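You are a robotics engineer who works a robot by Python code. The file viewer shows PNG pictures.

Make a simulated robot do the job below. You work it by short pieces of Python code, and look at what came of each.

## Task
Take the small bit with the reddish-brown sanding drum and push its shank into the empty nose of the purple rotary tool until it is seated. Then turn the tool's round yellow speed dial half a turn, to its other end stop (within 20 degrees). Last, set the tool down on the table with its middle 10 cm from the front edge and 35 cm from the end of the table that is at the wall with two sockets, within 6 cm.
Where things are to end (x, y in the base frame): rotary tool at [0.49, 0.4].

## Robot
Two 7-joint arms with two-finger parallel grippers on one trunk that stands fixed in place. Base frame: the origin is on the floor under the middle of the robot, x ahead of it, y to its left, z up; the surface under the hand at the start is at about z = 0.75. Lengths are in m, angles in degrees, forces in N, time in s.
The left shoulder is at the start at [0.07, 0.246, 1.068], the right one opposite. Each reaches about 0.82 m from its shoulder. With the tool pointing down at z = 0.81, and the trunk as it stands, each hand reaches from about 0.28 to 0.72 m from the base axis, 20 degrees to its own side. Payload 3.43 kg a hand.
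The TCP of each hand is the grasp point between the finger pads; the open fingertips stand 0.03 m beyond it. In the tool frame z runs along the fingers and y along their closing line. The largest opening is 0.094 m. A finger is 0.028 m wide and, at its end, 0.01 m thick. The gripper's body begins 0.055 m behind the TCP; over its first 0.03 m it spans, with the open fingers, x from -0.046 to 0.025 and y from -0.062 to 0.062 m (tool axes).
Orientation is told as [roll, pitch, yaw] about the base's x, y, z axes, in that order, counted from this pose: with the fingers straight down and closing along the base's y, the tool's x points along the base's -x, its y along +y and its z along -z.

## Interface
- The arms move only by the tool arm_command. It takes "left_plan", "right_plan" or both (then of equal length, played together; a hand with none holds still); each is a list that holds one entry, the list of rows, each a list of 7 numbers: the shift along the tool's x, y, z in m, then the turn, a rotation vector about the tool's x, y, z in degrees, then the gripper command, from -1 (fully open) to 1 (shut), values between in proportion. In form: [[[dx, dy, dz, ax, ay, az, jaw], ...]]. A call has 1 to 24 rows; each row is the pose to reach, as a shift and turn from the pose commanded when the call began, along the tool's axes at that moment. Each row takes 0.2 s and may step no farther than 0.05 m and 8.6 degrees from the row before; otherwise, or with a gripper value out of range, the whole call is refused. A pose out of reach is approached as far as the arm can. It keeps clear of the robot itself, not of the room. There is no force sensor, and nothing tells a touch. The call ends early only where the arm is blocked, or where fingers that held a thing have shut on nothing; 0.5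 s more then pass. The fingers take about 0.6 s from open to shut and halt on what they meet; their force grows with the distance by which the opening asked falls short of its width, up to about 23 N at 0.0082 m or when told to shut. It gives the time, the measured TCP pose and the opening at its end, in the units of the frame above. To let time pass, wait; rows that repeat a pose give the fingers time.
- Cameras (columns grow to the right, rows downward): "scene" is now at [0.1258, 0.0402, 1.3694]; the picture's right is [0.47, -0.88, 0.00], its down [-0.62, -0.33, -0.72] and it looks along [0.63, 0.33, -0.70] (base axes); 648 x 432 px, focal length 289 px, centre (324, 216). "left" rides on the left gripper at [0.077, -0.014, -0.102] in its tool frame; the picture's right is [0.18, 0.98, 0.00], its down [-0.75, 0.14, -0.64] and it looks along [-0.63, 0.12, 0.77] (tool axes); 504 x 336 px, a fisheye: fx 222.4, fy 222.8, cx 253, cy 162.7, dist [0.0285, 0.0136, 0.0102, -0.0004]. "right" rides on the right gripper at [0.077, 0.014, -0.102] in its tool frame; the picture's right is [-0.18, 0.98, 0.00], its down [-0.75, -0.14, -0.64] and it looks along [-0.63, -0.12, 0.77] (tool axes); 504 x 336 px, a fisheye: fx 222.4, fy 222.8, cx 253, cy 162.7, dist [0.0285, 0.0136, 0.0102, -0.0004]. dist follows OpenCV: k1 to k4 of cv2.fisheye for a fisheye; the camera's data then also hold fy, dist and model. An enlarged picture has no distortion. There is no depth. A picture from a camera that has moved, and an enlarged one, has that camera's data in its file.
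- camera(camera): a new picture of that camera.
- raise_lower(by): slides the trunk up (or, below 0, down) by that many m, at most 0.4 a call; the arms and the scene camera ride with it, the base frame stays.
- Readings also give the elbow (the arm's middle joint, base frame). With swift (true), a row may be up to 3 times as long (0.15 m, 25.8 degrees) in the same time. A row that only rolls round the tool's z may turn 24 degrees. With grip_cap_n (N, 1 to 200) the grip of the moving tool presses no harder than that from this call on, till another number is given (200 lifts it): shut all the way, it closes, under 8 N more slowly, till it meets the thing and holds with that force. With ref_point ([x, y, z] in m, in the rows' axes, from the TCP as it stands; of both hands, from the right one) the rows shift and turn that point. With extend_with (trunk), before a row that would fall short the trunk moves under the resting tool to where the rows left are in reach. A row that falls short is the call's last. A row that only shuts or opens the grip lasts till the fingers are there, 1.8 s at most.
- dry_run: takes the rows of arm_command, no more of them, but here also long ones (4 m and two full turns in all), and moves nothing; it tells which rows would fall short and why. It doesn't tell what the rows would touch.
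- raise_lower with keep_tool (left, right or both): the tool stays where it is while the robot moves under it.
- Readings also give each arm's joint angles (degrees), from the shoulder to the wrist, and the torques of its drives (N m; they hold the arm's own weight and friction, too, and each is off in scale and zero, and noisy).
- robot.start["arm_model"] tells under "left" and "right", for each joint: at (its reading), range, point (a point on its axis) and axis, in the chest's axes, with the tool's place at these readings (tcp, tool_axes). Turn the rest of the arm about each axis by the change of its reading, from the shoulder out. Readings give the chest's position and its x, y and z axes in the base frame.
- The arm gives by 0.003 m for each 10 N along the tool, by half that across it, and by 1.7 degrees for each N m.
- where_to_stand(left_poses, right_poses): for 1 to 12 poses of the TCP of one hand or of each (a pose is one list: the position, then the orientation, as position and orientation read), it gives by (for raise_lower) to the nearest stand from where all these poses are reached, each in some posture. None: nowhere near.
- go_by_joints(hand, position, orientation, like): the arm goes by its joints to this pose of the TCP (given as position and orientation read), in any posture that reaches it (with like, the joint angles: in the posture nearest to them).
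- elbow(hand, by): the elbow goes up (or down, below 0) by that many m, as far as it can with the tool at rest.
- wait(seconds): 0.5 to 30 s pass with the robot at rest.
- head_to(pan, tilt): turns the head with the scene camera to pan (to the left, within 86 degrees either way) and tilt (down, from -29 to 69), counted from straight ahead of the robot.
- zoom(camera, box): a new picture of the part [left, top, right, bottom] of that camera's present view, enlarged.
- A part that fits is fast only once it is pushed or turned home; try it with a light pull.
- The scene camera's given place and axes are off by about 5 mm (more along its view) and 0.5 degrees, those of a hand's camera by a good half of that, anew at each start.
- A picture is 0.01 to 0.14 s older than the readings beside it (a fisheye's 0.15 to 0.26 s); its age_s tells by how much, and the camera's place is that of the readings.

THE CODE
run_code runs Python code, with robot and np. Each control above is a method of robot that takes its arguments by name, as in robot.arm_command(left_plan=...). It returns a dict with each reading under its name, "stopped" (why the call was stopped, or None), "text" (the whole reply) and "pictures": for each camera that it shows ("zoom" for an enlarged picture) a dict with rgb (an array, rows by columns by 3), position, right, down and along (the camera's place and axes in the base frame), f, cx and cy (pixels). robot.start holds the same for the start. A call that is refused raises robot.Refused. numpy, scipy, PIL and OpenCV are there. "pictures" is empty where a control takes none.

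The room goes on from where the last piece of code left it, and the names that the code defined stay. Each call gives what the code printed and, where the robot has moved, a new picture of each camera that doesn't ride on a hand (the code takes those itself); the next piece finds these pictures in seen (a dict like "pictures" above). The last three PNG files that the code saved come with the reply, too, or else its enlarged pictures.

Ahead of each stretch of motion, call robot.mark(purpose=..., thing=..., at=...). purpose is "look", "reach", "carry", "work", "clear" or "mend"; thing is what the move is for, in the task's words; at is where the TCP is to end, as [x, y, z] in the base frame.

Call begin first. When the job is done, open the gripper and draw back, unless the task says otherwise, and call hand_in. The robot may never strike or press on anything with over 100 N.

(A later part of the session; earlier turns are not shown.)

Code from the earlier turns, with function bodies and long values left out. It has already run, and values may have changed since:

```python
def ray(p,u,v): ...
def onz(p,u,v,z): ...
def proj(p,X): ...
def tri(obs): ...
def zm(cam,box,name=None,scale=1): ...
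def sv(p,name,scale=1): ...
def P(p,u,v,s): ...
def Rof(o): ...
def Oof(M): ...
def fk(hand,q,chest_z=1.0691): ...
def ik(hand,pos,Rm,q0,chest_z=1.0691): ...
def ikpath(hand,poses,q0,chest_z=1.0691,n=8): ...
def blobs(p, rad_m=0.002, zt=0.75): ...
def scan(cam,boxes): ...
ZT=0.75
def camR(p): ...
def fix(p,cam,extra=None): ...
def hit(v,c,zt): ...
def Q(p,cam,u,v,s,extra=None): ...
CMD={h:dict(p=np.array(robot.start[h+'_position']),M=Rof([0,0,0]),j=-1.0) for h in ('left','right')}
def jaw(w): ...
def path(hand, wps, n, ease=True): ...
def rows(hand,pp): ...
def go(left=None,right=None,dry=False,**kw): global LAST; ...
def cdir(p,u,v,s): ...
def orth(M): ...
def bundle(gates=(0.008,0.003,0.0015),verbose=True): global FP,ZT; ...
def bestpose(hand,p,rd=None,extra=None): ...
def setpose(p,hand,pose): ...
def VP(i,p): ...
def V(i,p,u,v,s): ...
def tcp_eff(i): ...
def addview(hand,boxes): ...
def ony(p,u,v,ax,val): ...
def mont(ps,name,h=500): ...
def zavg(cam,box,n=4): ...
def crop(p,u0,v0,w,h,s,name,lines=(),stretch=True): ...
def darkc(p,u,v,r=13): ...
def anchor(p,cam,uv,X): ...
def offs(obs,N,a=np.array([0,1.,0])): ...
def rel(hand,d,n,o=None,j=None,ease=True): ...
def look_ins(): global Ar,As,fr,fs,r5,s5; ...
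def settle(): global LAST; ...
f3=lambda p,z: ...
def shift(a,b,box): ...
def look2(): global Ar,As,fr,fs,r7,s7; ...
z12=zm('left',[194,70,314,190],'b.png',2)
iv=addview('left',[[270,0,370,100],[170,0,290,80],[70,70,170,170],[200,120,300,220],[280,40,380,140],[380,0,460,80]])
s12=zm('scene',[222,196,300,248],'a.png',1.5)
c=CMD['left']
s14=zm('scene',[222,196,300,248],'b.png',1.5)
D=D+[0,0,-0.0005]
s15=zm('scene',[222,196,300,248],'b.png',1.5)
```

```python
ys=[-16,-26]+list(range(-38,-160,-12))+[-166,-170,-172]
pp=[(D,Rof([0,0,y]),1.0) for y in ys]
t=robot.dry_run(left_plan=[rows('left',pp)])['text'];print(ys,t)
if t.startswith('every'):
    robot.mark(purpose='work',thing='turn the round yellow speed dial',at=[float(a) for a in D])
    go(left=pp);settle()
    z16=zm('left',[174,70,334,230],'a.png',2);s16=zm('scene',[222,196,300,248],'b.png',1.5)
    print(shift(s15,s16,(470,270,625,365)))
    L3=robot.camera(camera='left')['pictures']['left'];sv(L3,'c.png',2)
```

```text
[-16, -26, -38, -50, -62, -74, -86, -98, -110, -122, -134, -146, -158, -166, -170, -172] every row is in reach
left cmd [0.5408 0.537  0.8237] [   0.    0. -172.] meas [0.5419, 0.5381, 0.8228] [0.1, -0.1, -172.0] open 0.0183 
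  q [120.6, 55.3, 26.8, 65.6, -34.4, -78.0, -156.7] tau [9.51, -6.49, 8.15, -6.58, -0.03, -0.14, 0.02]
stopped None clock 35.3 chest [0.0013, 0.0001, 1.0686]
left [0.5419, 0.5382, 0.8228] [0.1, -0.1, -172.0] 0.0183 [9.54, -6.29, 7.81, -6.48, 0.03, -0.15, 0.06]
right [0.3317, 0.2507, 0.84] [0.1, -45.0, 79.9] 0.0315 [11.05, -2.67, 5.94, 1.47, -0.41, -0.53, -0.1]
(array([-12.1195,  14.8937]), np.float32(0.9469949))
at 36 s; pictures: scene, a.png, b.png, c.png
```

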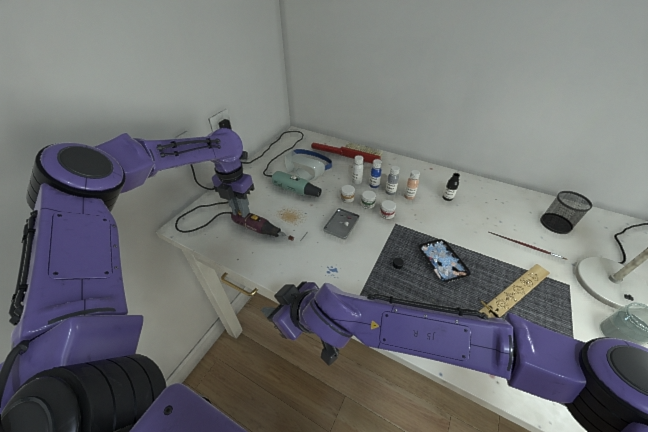

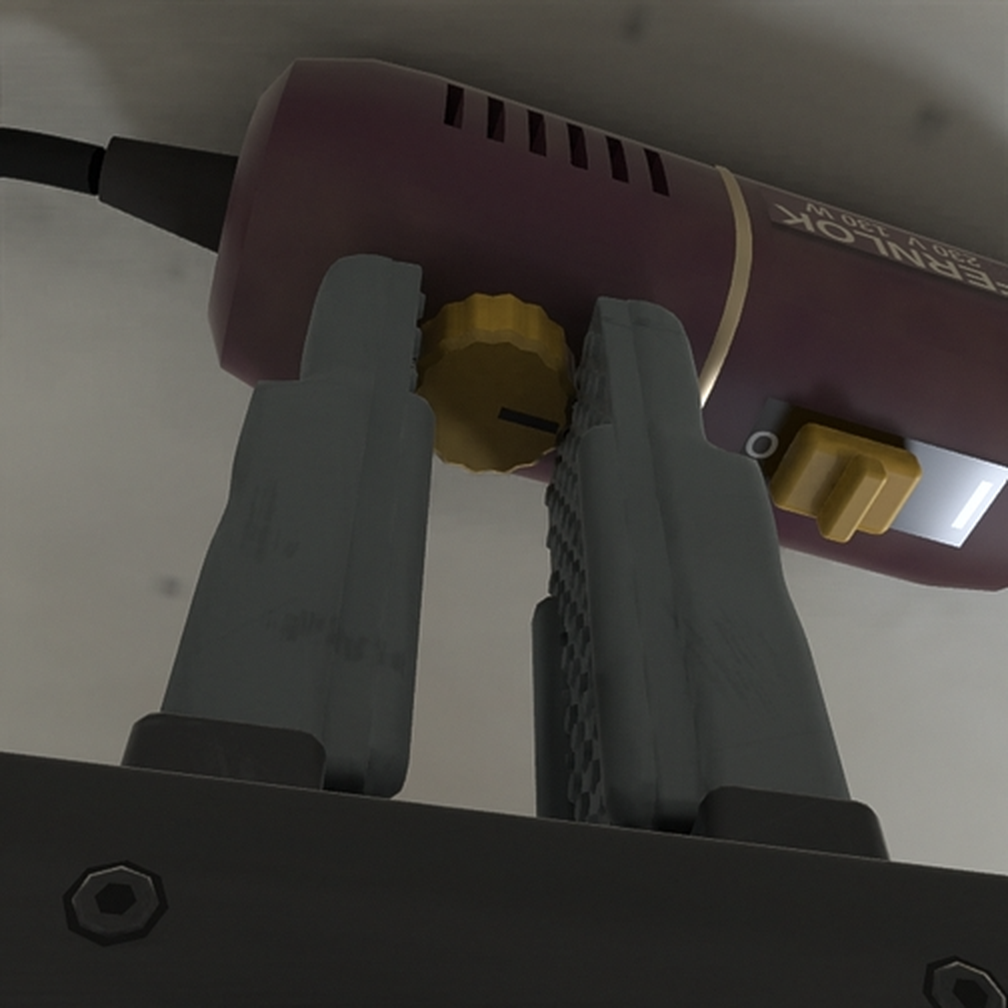

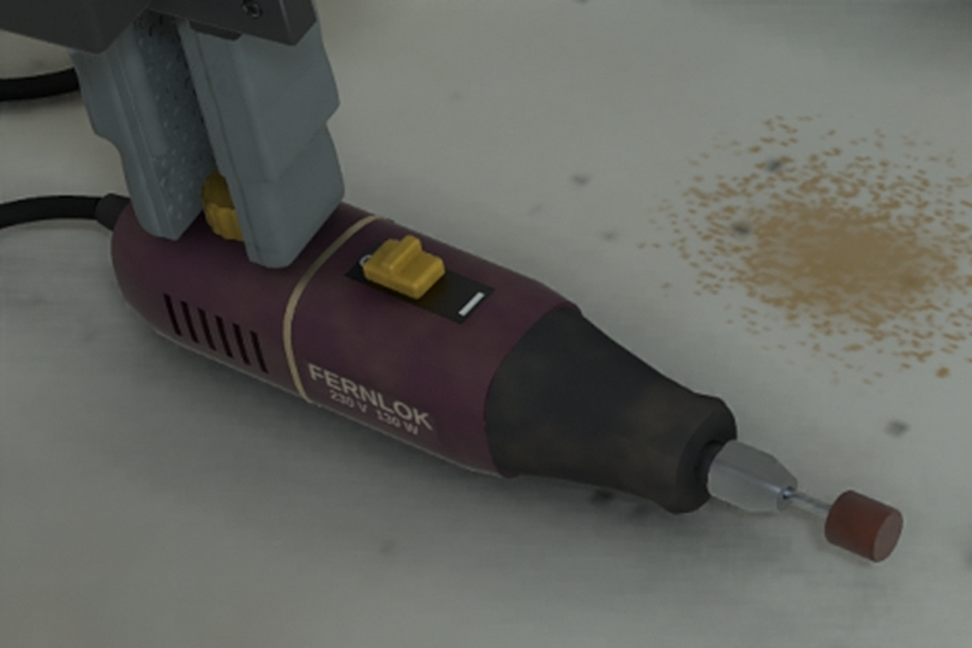

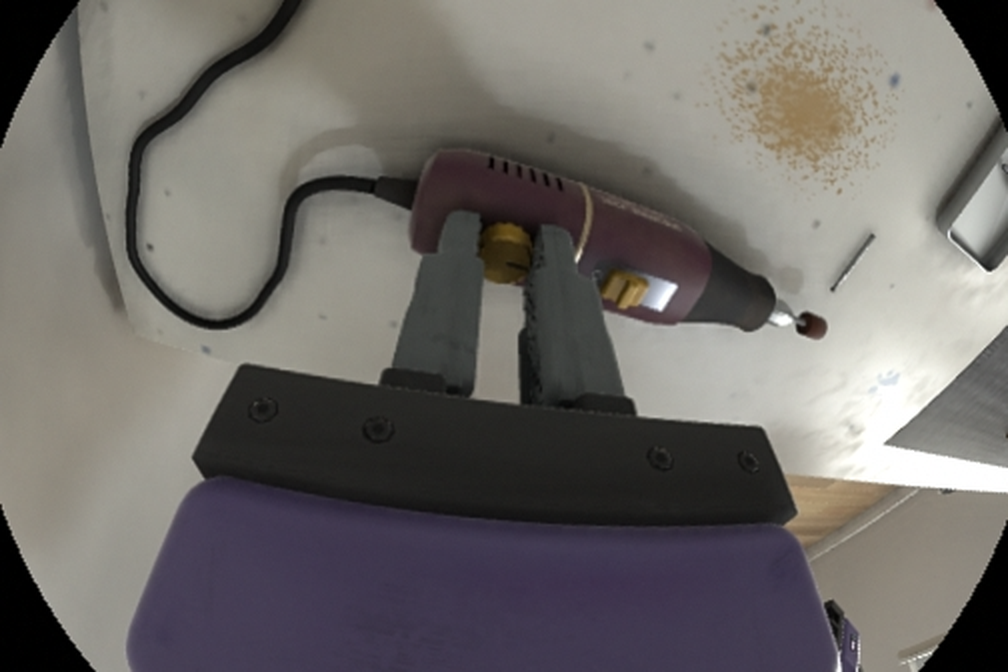

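```python
def HV(hand,p,u,v,s,pose=None):
    return (fix(setpose(p,hand,pose or bestpose(hand,p)),hand),(u+0.5)/s-0.5,(v+0.5)/s-0.5)
ang=lambda a,b:np.degrees(np.arctan2((b-a)[1],(b-a)[0]))
a=onz(*HV('left',z16,499,412,2),0.8);b=onz(*HV('left',z16,558,427,2),0.8)
g=onz(*HV('left',z16,103,170,2),0.770);I=onz(*HV('left',z16,972,505,2),0.791);O=onz(*HV('left',z16,762,444,2),0.791)
print('mark',ang(a,b),'tool axis',ang(g,I),ang(O,I),g,O,I)
df=onz(*V(0,s16,888,534,1.5),0.7706);print('drum face',df,ang(g,df))
YAW=-88.0
G=np.array([0.5432,0.495,0.789])
c=CMD['left']
robot.mark(purpose='clear',thing='round yellow speed dial',at=[float(D[0]),float(D[1]),0.848])
go(left=[(c['p'],c['M'],jaw(0.027))],grip_cap_n=200)
j0,j1=jaw(0.027),jaw(0.066)
pp=[(D+[0,0,0.008],Rof([0,0,-172]),j0),(D+[0,0,0.020],Rof([0,0,-172]),j0)]
ys=np.linspace(-172,YAW,11)[1:]
for k,y in enumerate(ys):
    s=(k+1)/10;p=D+(G-D)*(3*s*s-2*s**3);p[2]=0.848+0.007*np.sin(np.pi*min(1,s+0.1))-(0.004 if k==9 else 0)
    pp.append((p,Rof([0,0,y]),j0+(j1-j0)*np.clip((k-1)/6,0,1)))
pp+=[(np.r_[G[:2],z],Rof([0,0,YAW]),j1) for z in (0.833,0.817,0.802,0.793,0.789)]
print(np.array([np.r_[p,Oof(M)[2],j] for p,M,j in pp]).round(3));go(left=pp,dry=True)
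```

```text
mark -88.19168604832007 tool axis -89.72618495596066 -89.94571118708853 [0.5421 0.5883 0.77  ] [0.5426 0.5026 0.791 ] [0.5427 0.4727 0.791 ]
drum face [0.5439 0.3618 0.7706] -89.54336962511555
left cmd [0.5408 0.537  0.8237] [   0.    0. -172.] meas [0.5403, 0.5373, 0.824] [0.1, -0.1, -172.0] open 0.0275 
  q [120.9, 55.4, 26.7, 65.8, -34.5, -78.1, -156.6] tau [8.55, -6.8, 7.62, -6.05, 0.1, -0.14, 0.06]
stopped None clock 36.7 chest [0.001, -0.0001, 1.0686]
[[   0.541    0.537    0.832 -172.       0.426]
 [   0.541    0.537    0.844 -172.       0.426]
 [   0.541    0.536    0.852 -163.6      0.426]
 [   0.541    0.533    0.854 -155.2      0.426]
 [   0.541    0.528    0.855 -146.8      0.287]
 [   0.542    0.522    0.855 -138.4      0.149]
 [   0.542    0.516    0.855 -130.       0.011]
 [   0.542    0.51     0.854 -121.6     -0.128]
 [   0.543    0.504    0.852 -113.2     -0.266]
 [   0.543    0.499    0.85  -104.8     -0.404]
 [   0.543    0.496    0.848  -96.4     -0.404]
 [   0.543    0.495    0.844  -88.      -0.404]
 [   0.543    0.495    0.833  -88.      -0.404]
 [   0.543    0.495    0.817  -88.      -0.404]
 [   0.543    0.495    0.802  -88.      -0.404]
 [   0.543    0.495    0.793  -88.      -0.404]
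 [   0.543    0.495    0.789  -88.      -0.404]]
every row is in reach
at 37 s; pictures: scene
```

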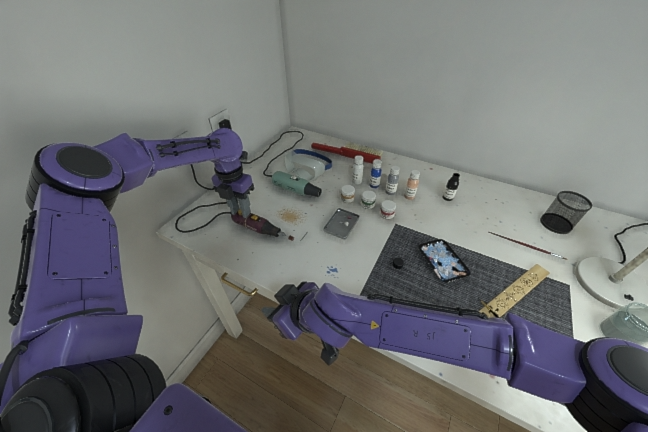

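```python
YAW=-89.7;G=np.array([0.5423,0.495,0.789])
pp=[(D+[0,0,0.008],Rof([0,0,-172]),j0),(D+[0,0,0.020],Rof([0,0,-172]),j0)]
for k,y in enumerate(np.linspace(-172,YAW,11)[1:]):
    s=(k+1)/10;p=D+(G-D)*(3*s*s-2*s**3);p[2]=0.848+0.007*np.sin(np.pi*min(1,s+0.1))-(0.004 if k==9 else 0)
    pp.append((p,Rof([0,0,y]),j0+(j1-j0)*np.clip((k-1)/6,0,1)))
pp+=[(np.r_[G[:2],z],Rof([0,0,YAW]),j1) for z in (0.833,0.817,0.802,0.793,0.789)]
robot.mark(purpose='reach',thing='purple rotary tool',at=[float(a) for a in G])
go(left=pp)
L4=robot.camera(camera='left')['pictures']['left'];sv(L4,'a.png',2);s17=zm('scene',[222,196,300,248],'b.png',1.5)
```

```text
left cmd [0.5423 0.495  0.789 ] [  0.    0.  -89.7] meas [0.5421, 0.4943, 0.7883] [-0.1, -0.2, -89.9] open 0.0661 
  q [122.9, 44.8, 11.8, 71.8, -25.0, -63.6, -78.6] tau [9.03, -5.54, 5.63, -7.22, 0.01, -0.1, 0.01]
stopped None clock 40.5 chest [0.0011, 0.0, 1.0681]
at 41 s; pictures: scene, a.png, b.png
```

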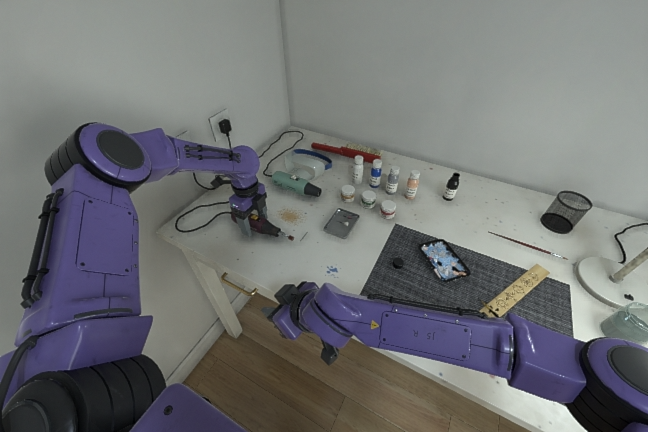

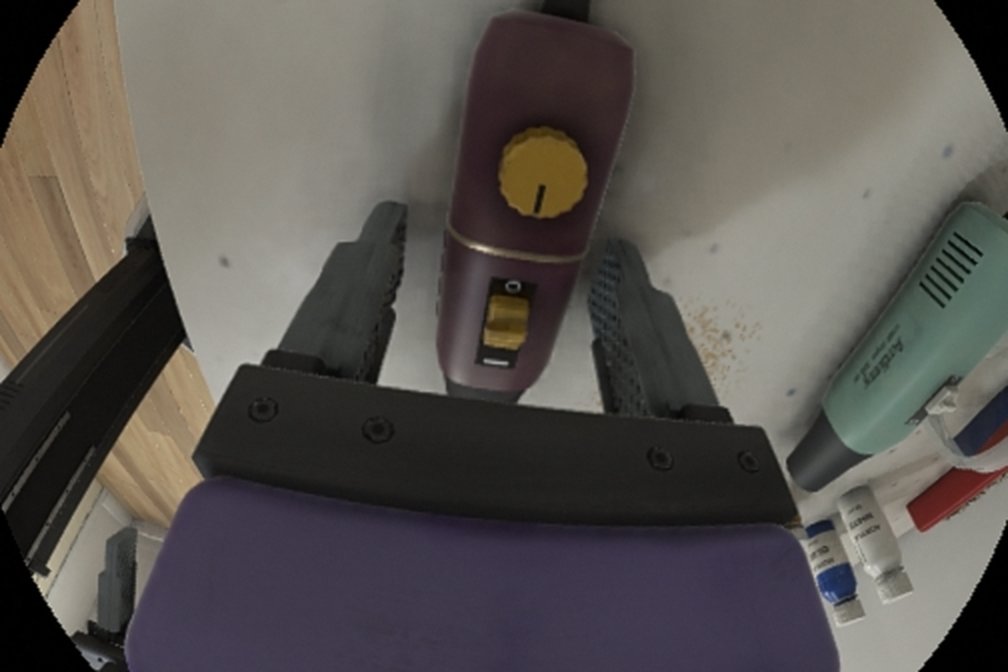

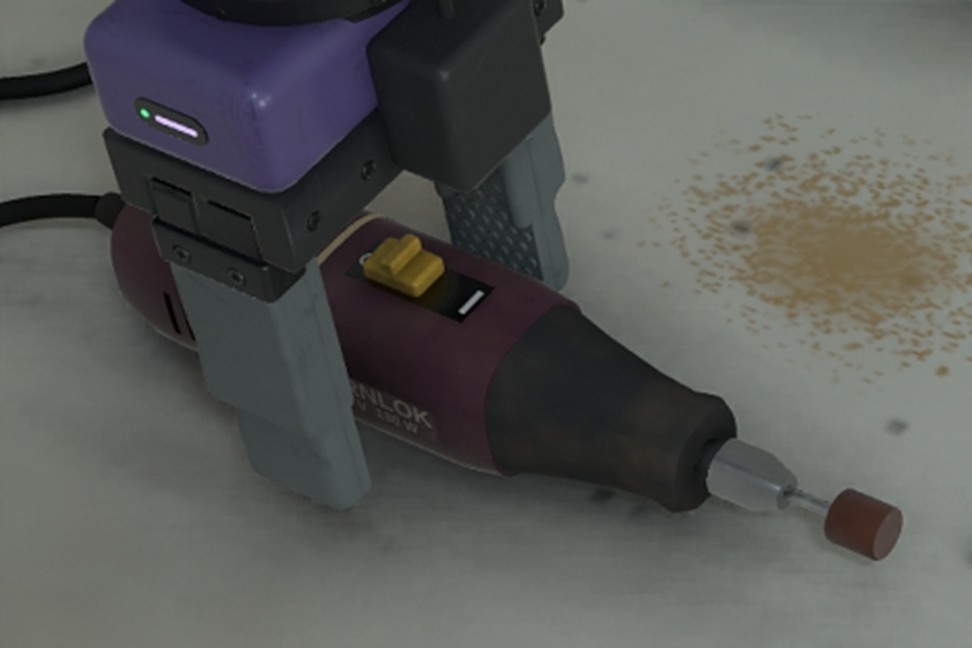

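```python
c=CMD['left'];r=go(left=[(c['p'],c['M'],1.0)])
T=np.array([0.49,0.412,0.789])
if 0.035<r['left_opening']<0.05:
    robot.mark(purpose='carry',thing='purple rotary tool',at=[float(a) for a in T])
    pl=path('left',[(G+[-0.003,-0.005,0.022],None),(T+[0.003,0.005,0.02],None),(T,None)],13)
    go(left=pl)
L5=robot.camera(camera='left')['pictures']['left'];sv(L5,'a.png',2);s18=zm('scene',[225,205,330,275],'b.png',1.5);r18=zm('right',[90,70,230,210],'c.png',2)
```

```text
left cmd [0.5423 0.495  0.789 ] [  0.    0.  -89.7] meas [0.542, 0.4944, 0.7884] [-0.2, -0.2, -89.9] open 0.0414 
  q [122.9, 44.8, 11.8, 71.7, -25.0, -63.7, -78.6] tau [8.93, -6.1, 5.77, -7.3, 0.02, -0.11, -0.01]
stopped None clock 41.6 chest [0.001, -0.0001, 1.0681]
left cmd [0.49  0.412 0.789] [  0.    0.  -89.7] meas [0.4917, 0.412, 0.7899] [-0.1, -0.2, -89.9] open 0.0414 
  q [136.2, 40.5, 3.5, 96.5, -33.6, -51.2, -66.8] tau [9.33, -6.45, 6.48, -7.02, 0.16, -0.25, 0.02]
stopped None clock 44.6 chest [0.0016, 0.0003, 1.0681]
at 45 s; pictures: scene, a.png, b.png, c.png
```

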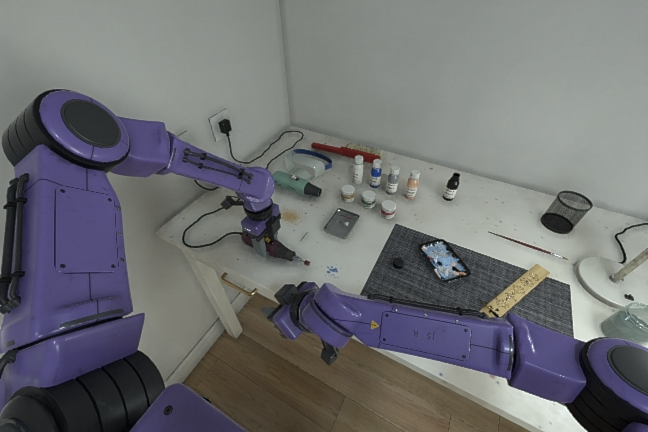

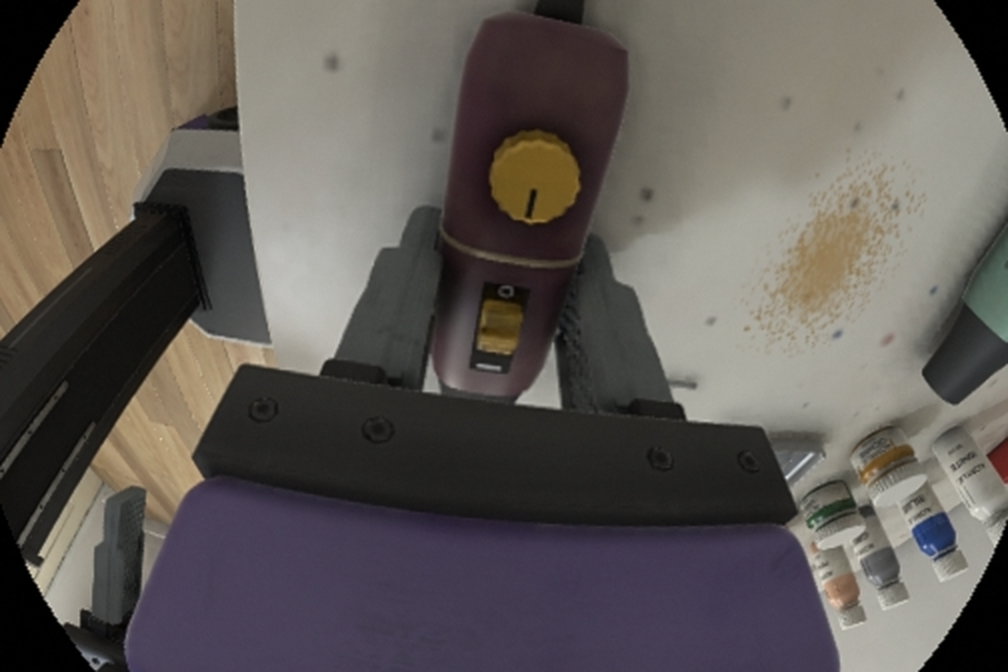

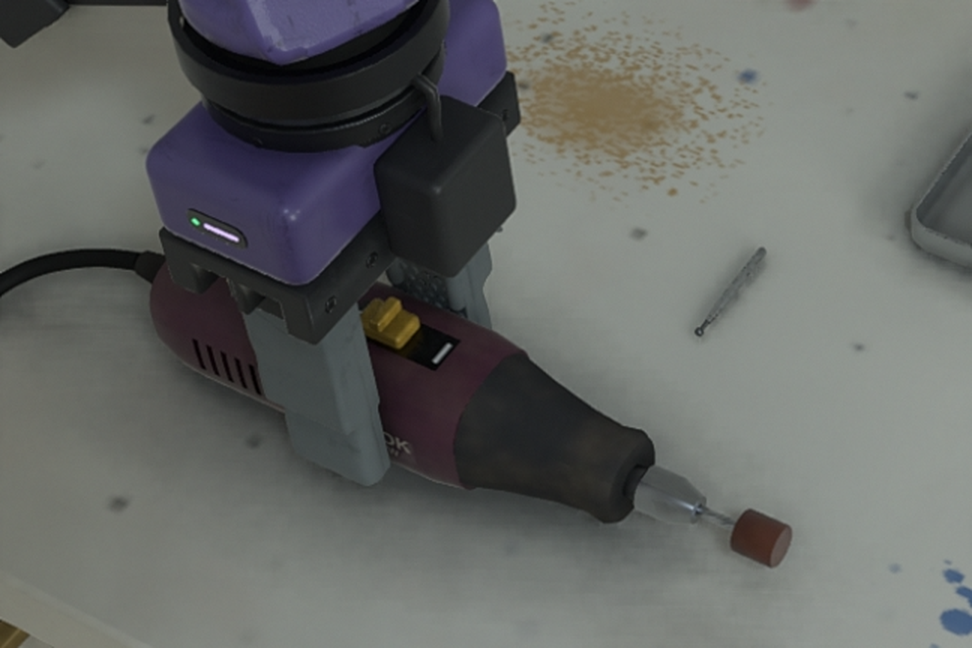

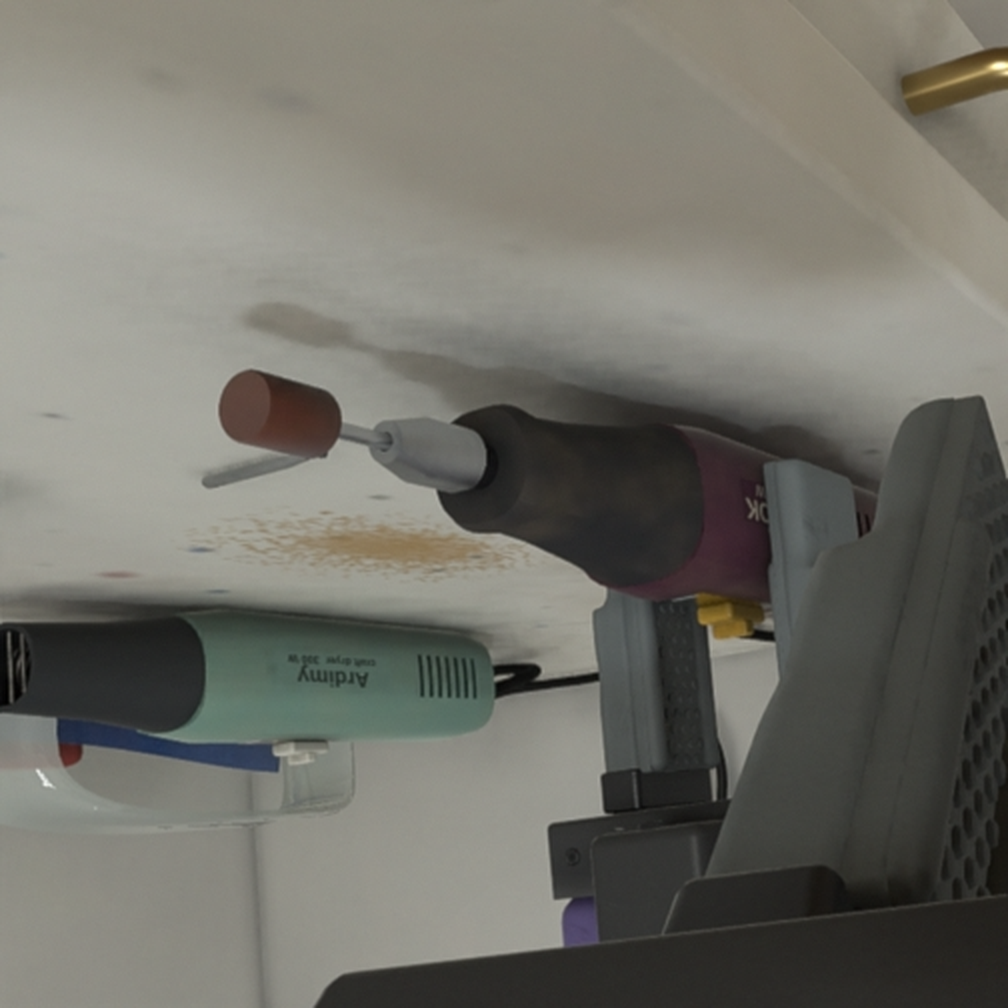

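```python
c=CMD['left'];p0=c['p']+[0,0,-0.001];E=p0+[0,0,0.14]
robot.mark(purpose='clear',thing='purple rotary tool',at=[float(a) for a in E])
pp=[(p0,c['M'],jaw(0.038)),(p0,c['M'],jaw(0.05)),(p0,c['M'],jaw(0.07))]+[(p0+[0,0,z],c['M'],j) for z,j in ((0.008,jaw(0.085)),(0.03,-1),(0.065,-1),(0.10,-1),(0.127,-1),(0.14,-1))]
go(left=pp)
s19=zm('scene',[225,205,330,275],'a.png',1.5);s20=zm('scene',[130,100,400,320],'b.png',1.5);z20=zm('left',[200,10,330,140],'c.png',2)
```

```text
left cmd [0.49  0.412 0.928] [  0.    0.  -89.7] meas [0.4912, 0.4128, 0.9271] [0.0, -0.2, -89.9] open 0.0935 
  q [156.1, 38.9, 1.1, 98.0, -21.9, -71.3, -63.6] tau [7.02, -8.42, 6.86, -7.86, 0.18, -0.22, 0.01]
stopped None clock 47.3 chest [0.0003, 0.001, 1.0687]
at 47 s; pictures: scene, a.png, b.png, c.png
```

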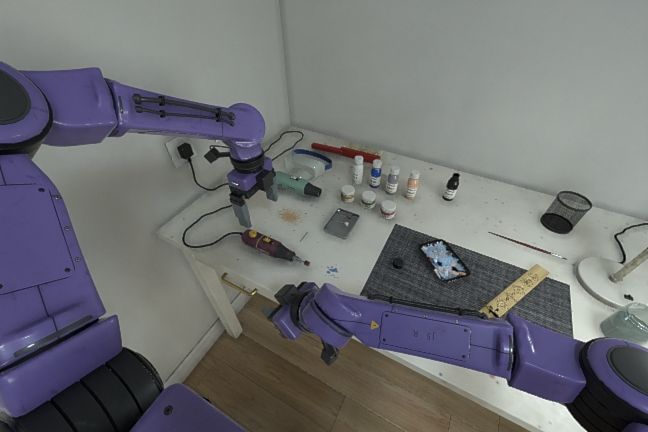

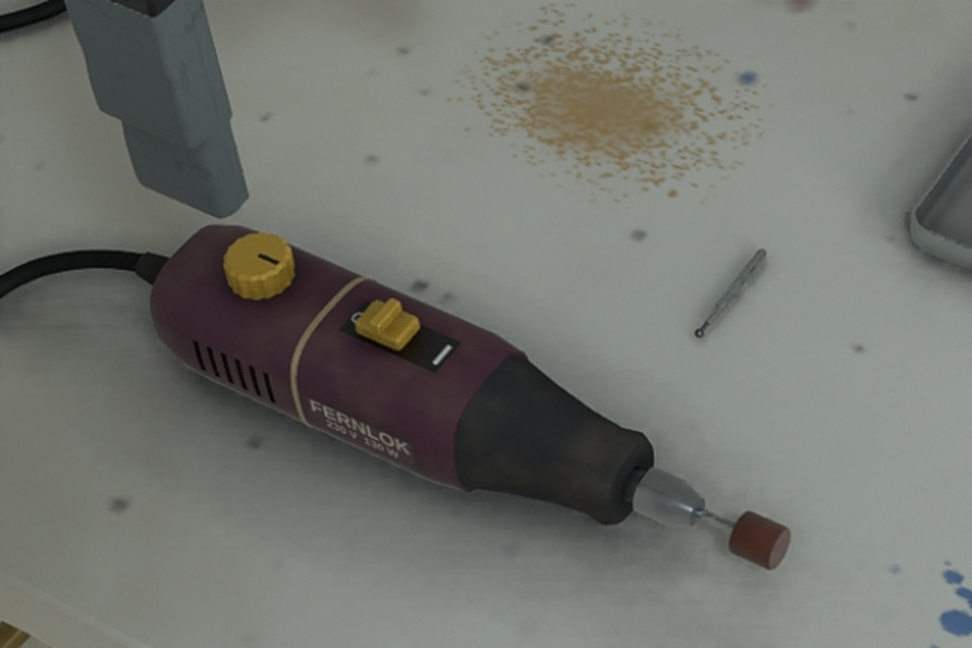

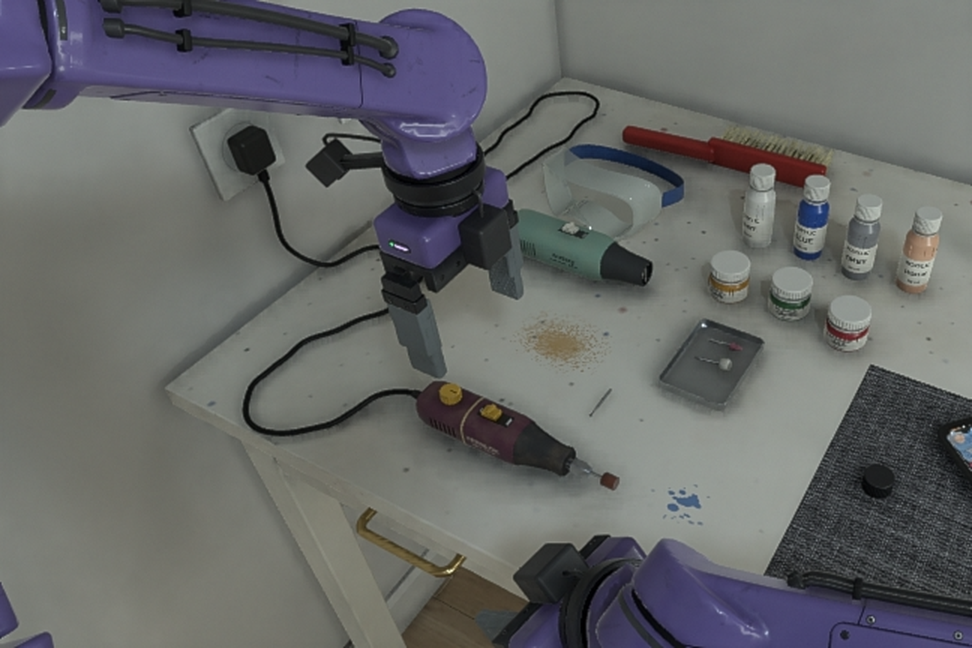

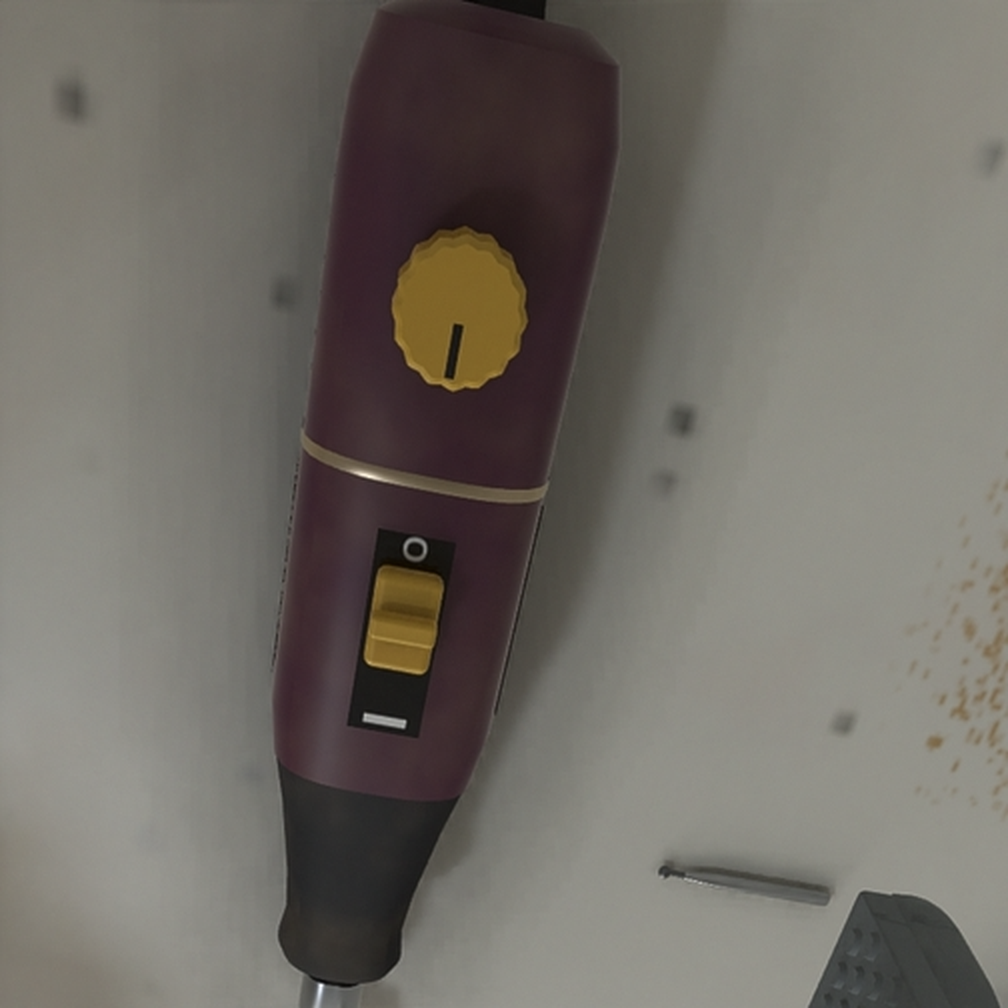

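```python
n=onz(*V(0,s19,697,512,1.5),0.7705);g=onz(*V(0,s19,141,264,1.5),0.7705);d=onz(*V(0,s19,777,549,1.5),0.7705);cor=onz(*V(0,s20,165,388,1.5),ZT)
m=(n+g)/2;print('nose',n,'tail',g,'middle',m,'bit stands out',np.linalg.norm(d-n),'corner',cor,'from edges',m[0]-cor[0],cor[1]-m[1])
a=onz(*HV('left',z20,458,324,2),0.8);b=onz(*HV('left',z20,449,378,2),0.8);O=onz(*HV('left',z20,415,549,2),0.791);I=onz(*HV('left',z20,384,720,2),0.791)
print('mark vs nose direction',ang(a,b)-ang(O,I))
```

```text
nose [0.4907 0.3059 0.7705] tail [0.4901 0.5054 0.7705] middle [0.4904 0.4056 0.7705] bit stands out 0.026234625753593387 corner [0.3912 0.7479 0.7491] from edges 0.09918701086187742 0.34222915652548935
mark vs nose direction 0.9917608462471321
at 47 s; pictures: none, as the robot has not moved
```

Request:
hand_in()

```text
Handed in.
```

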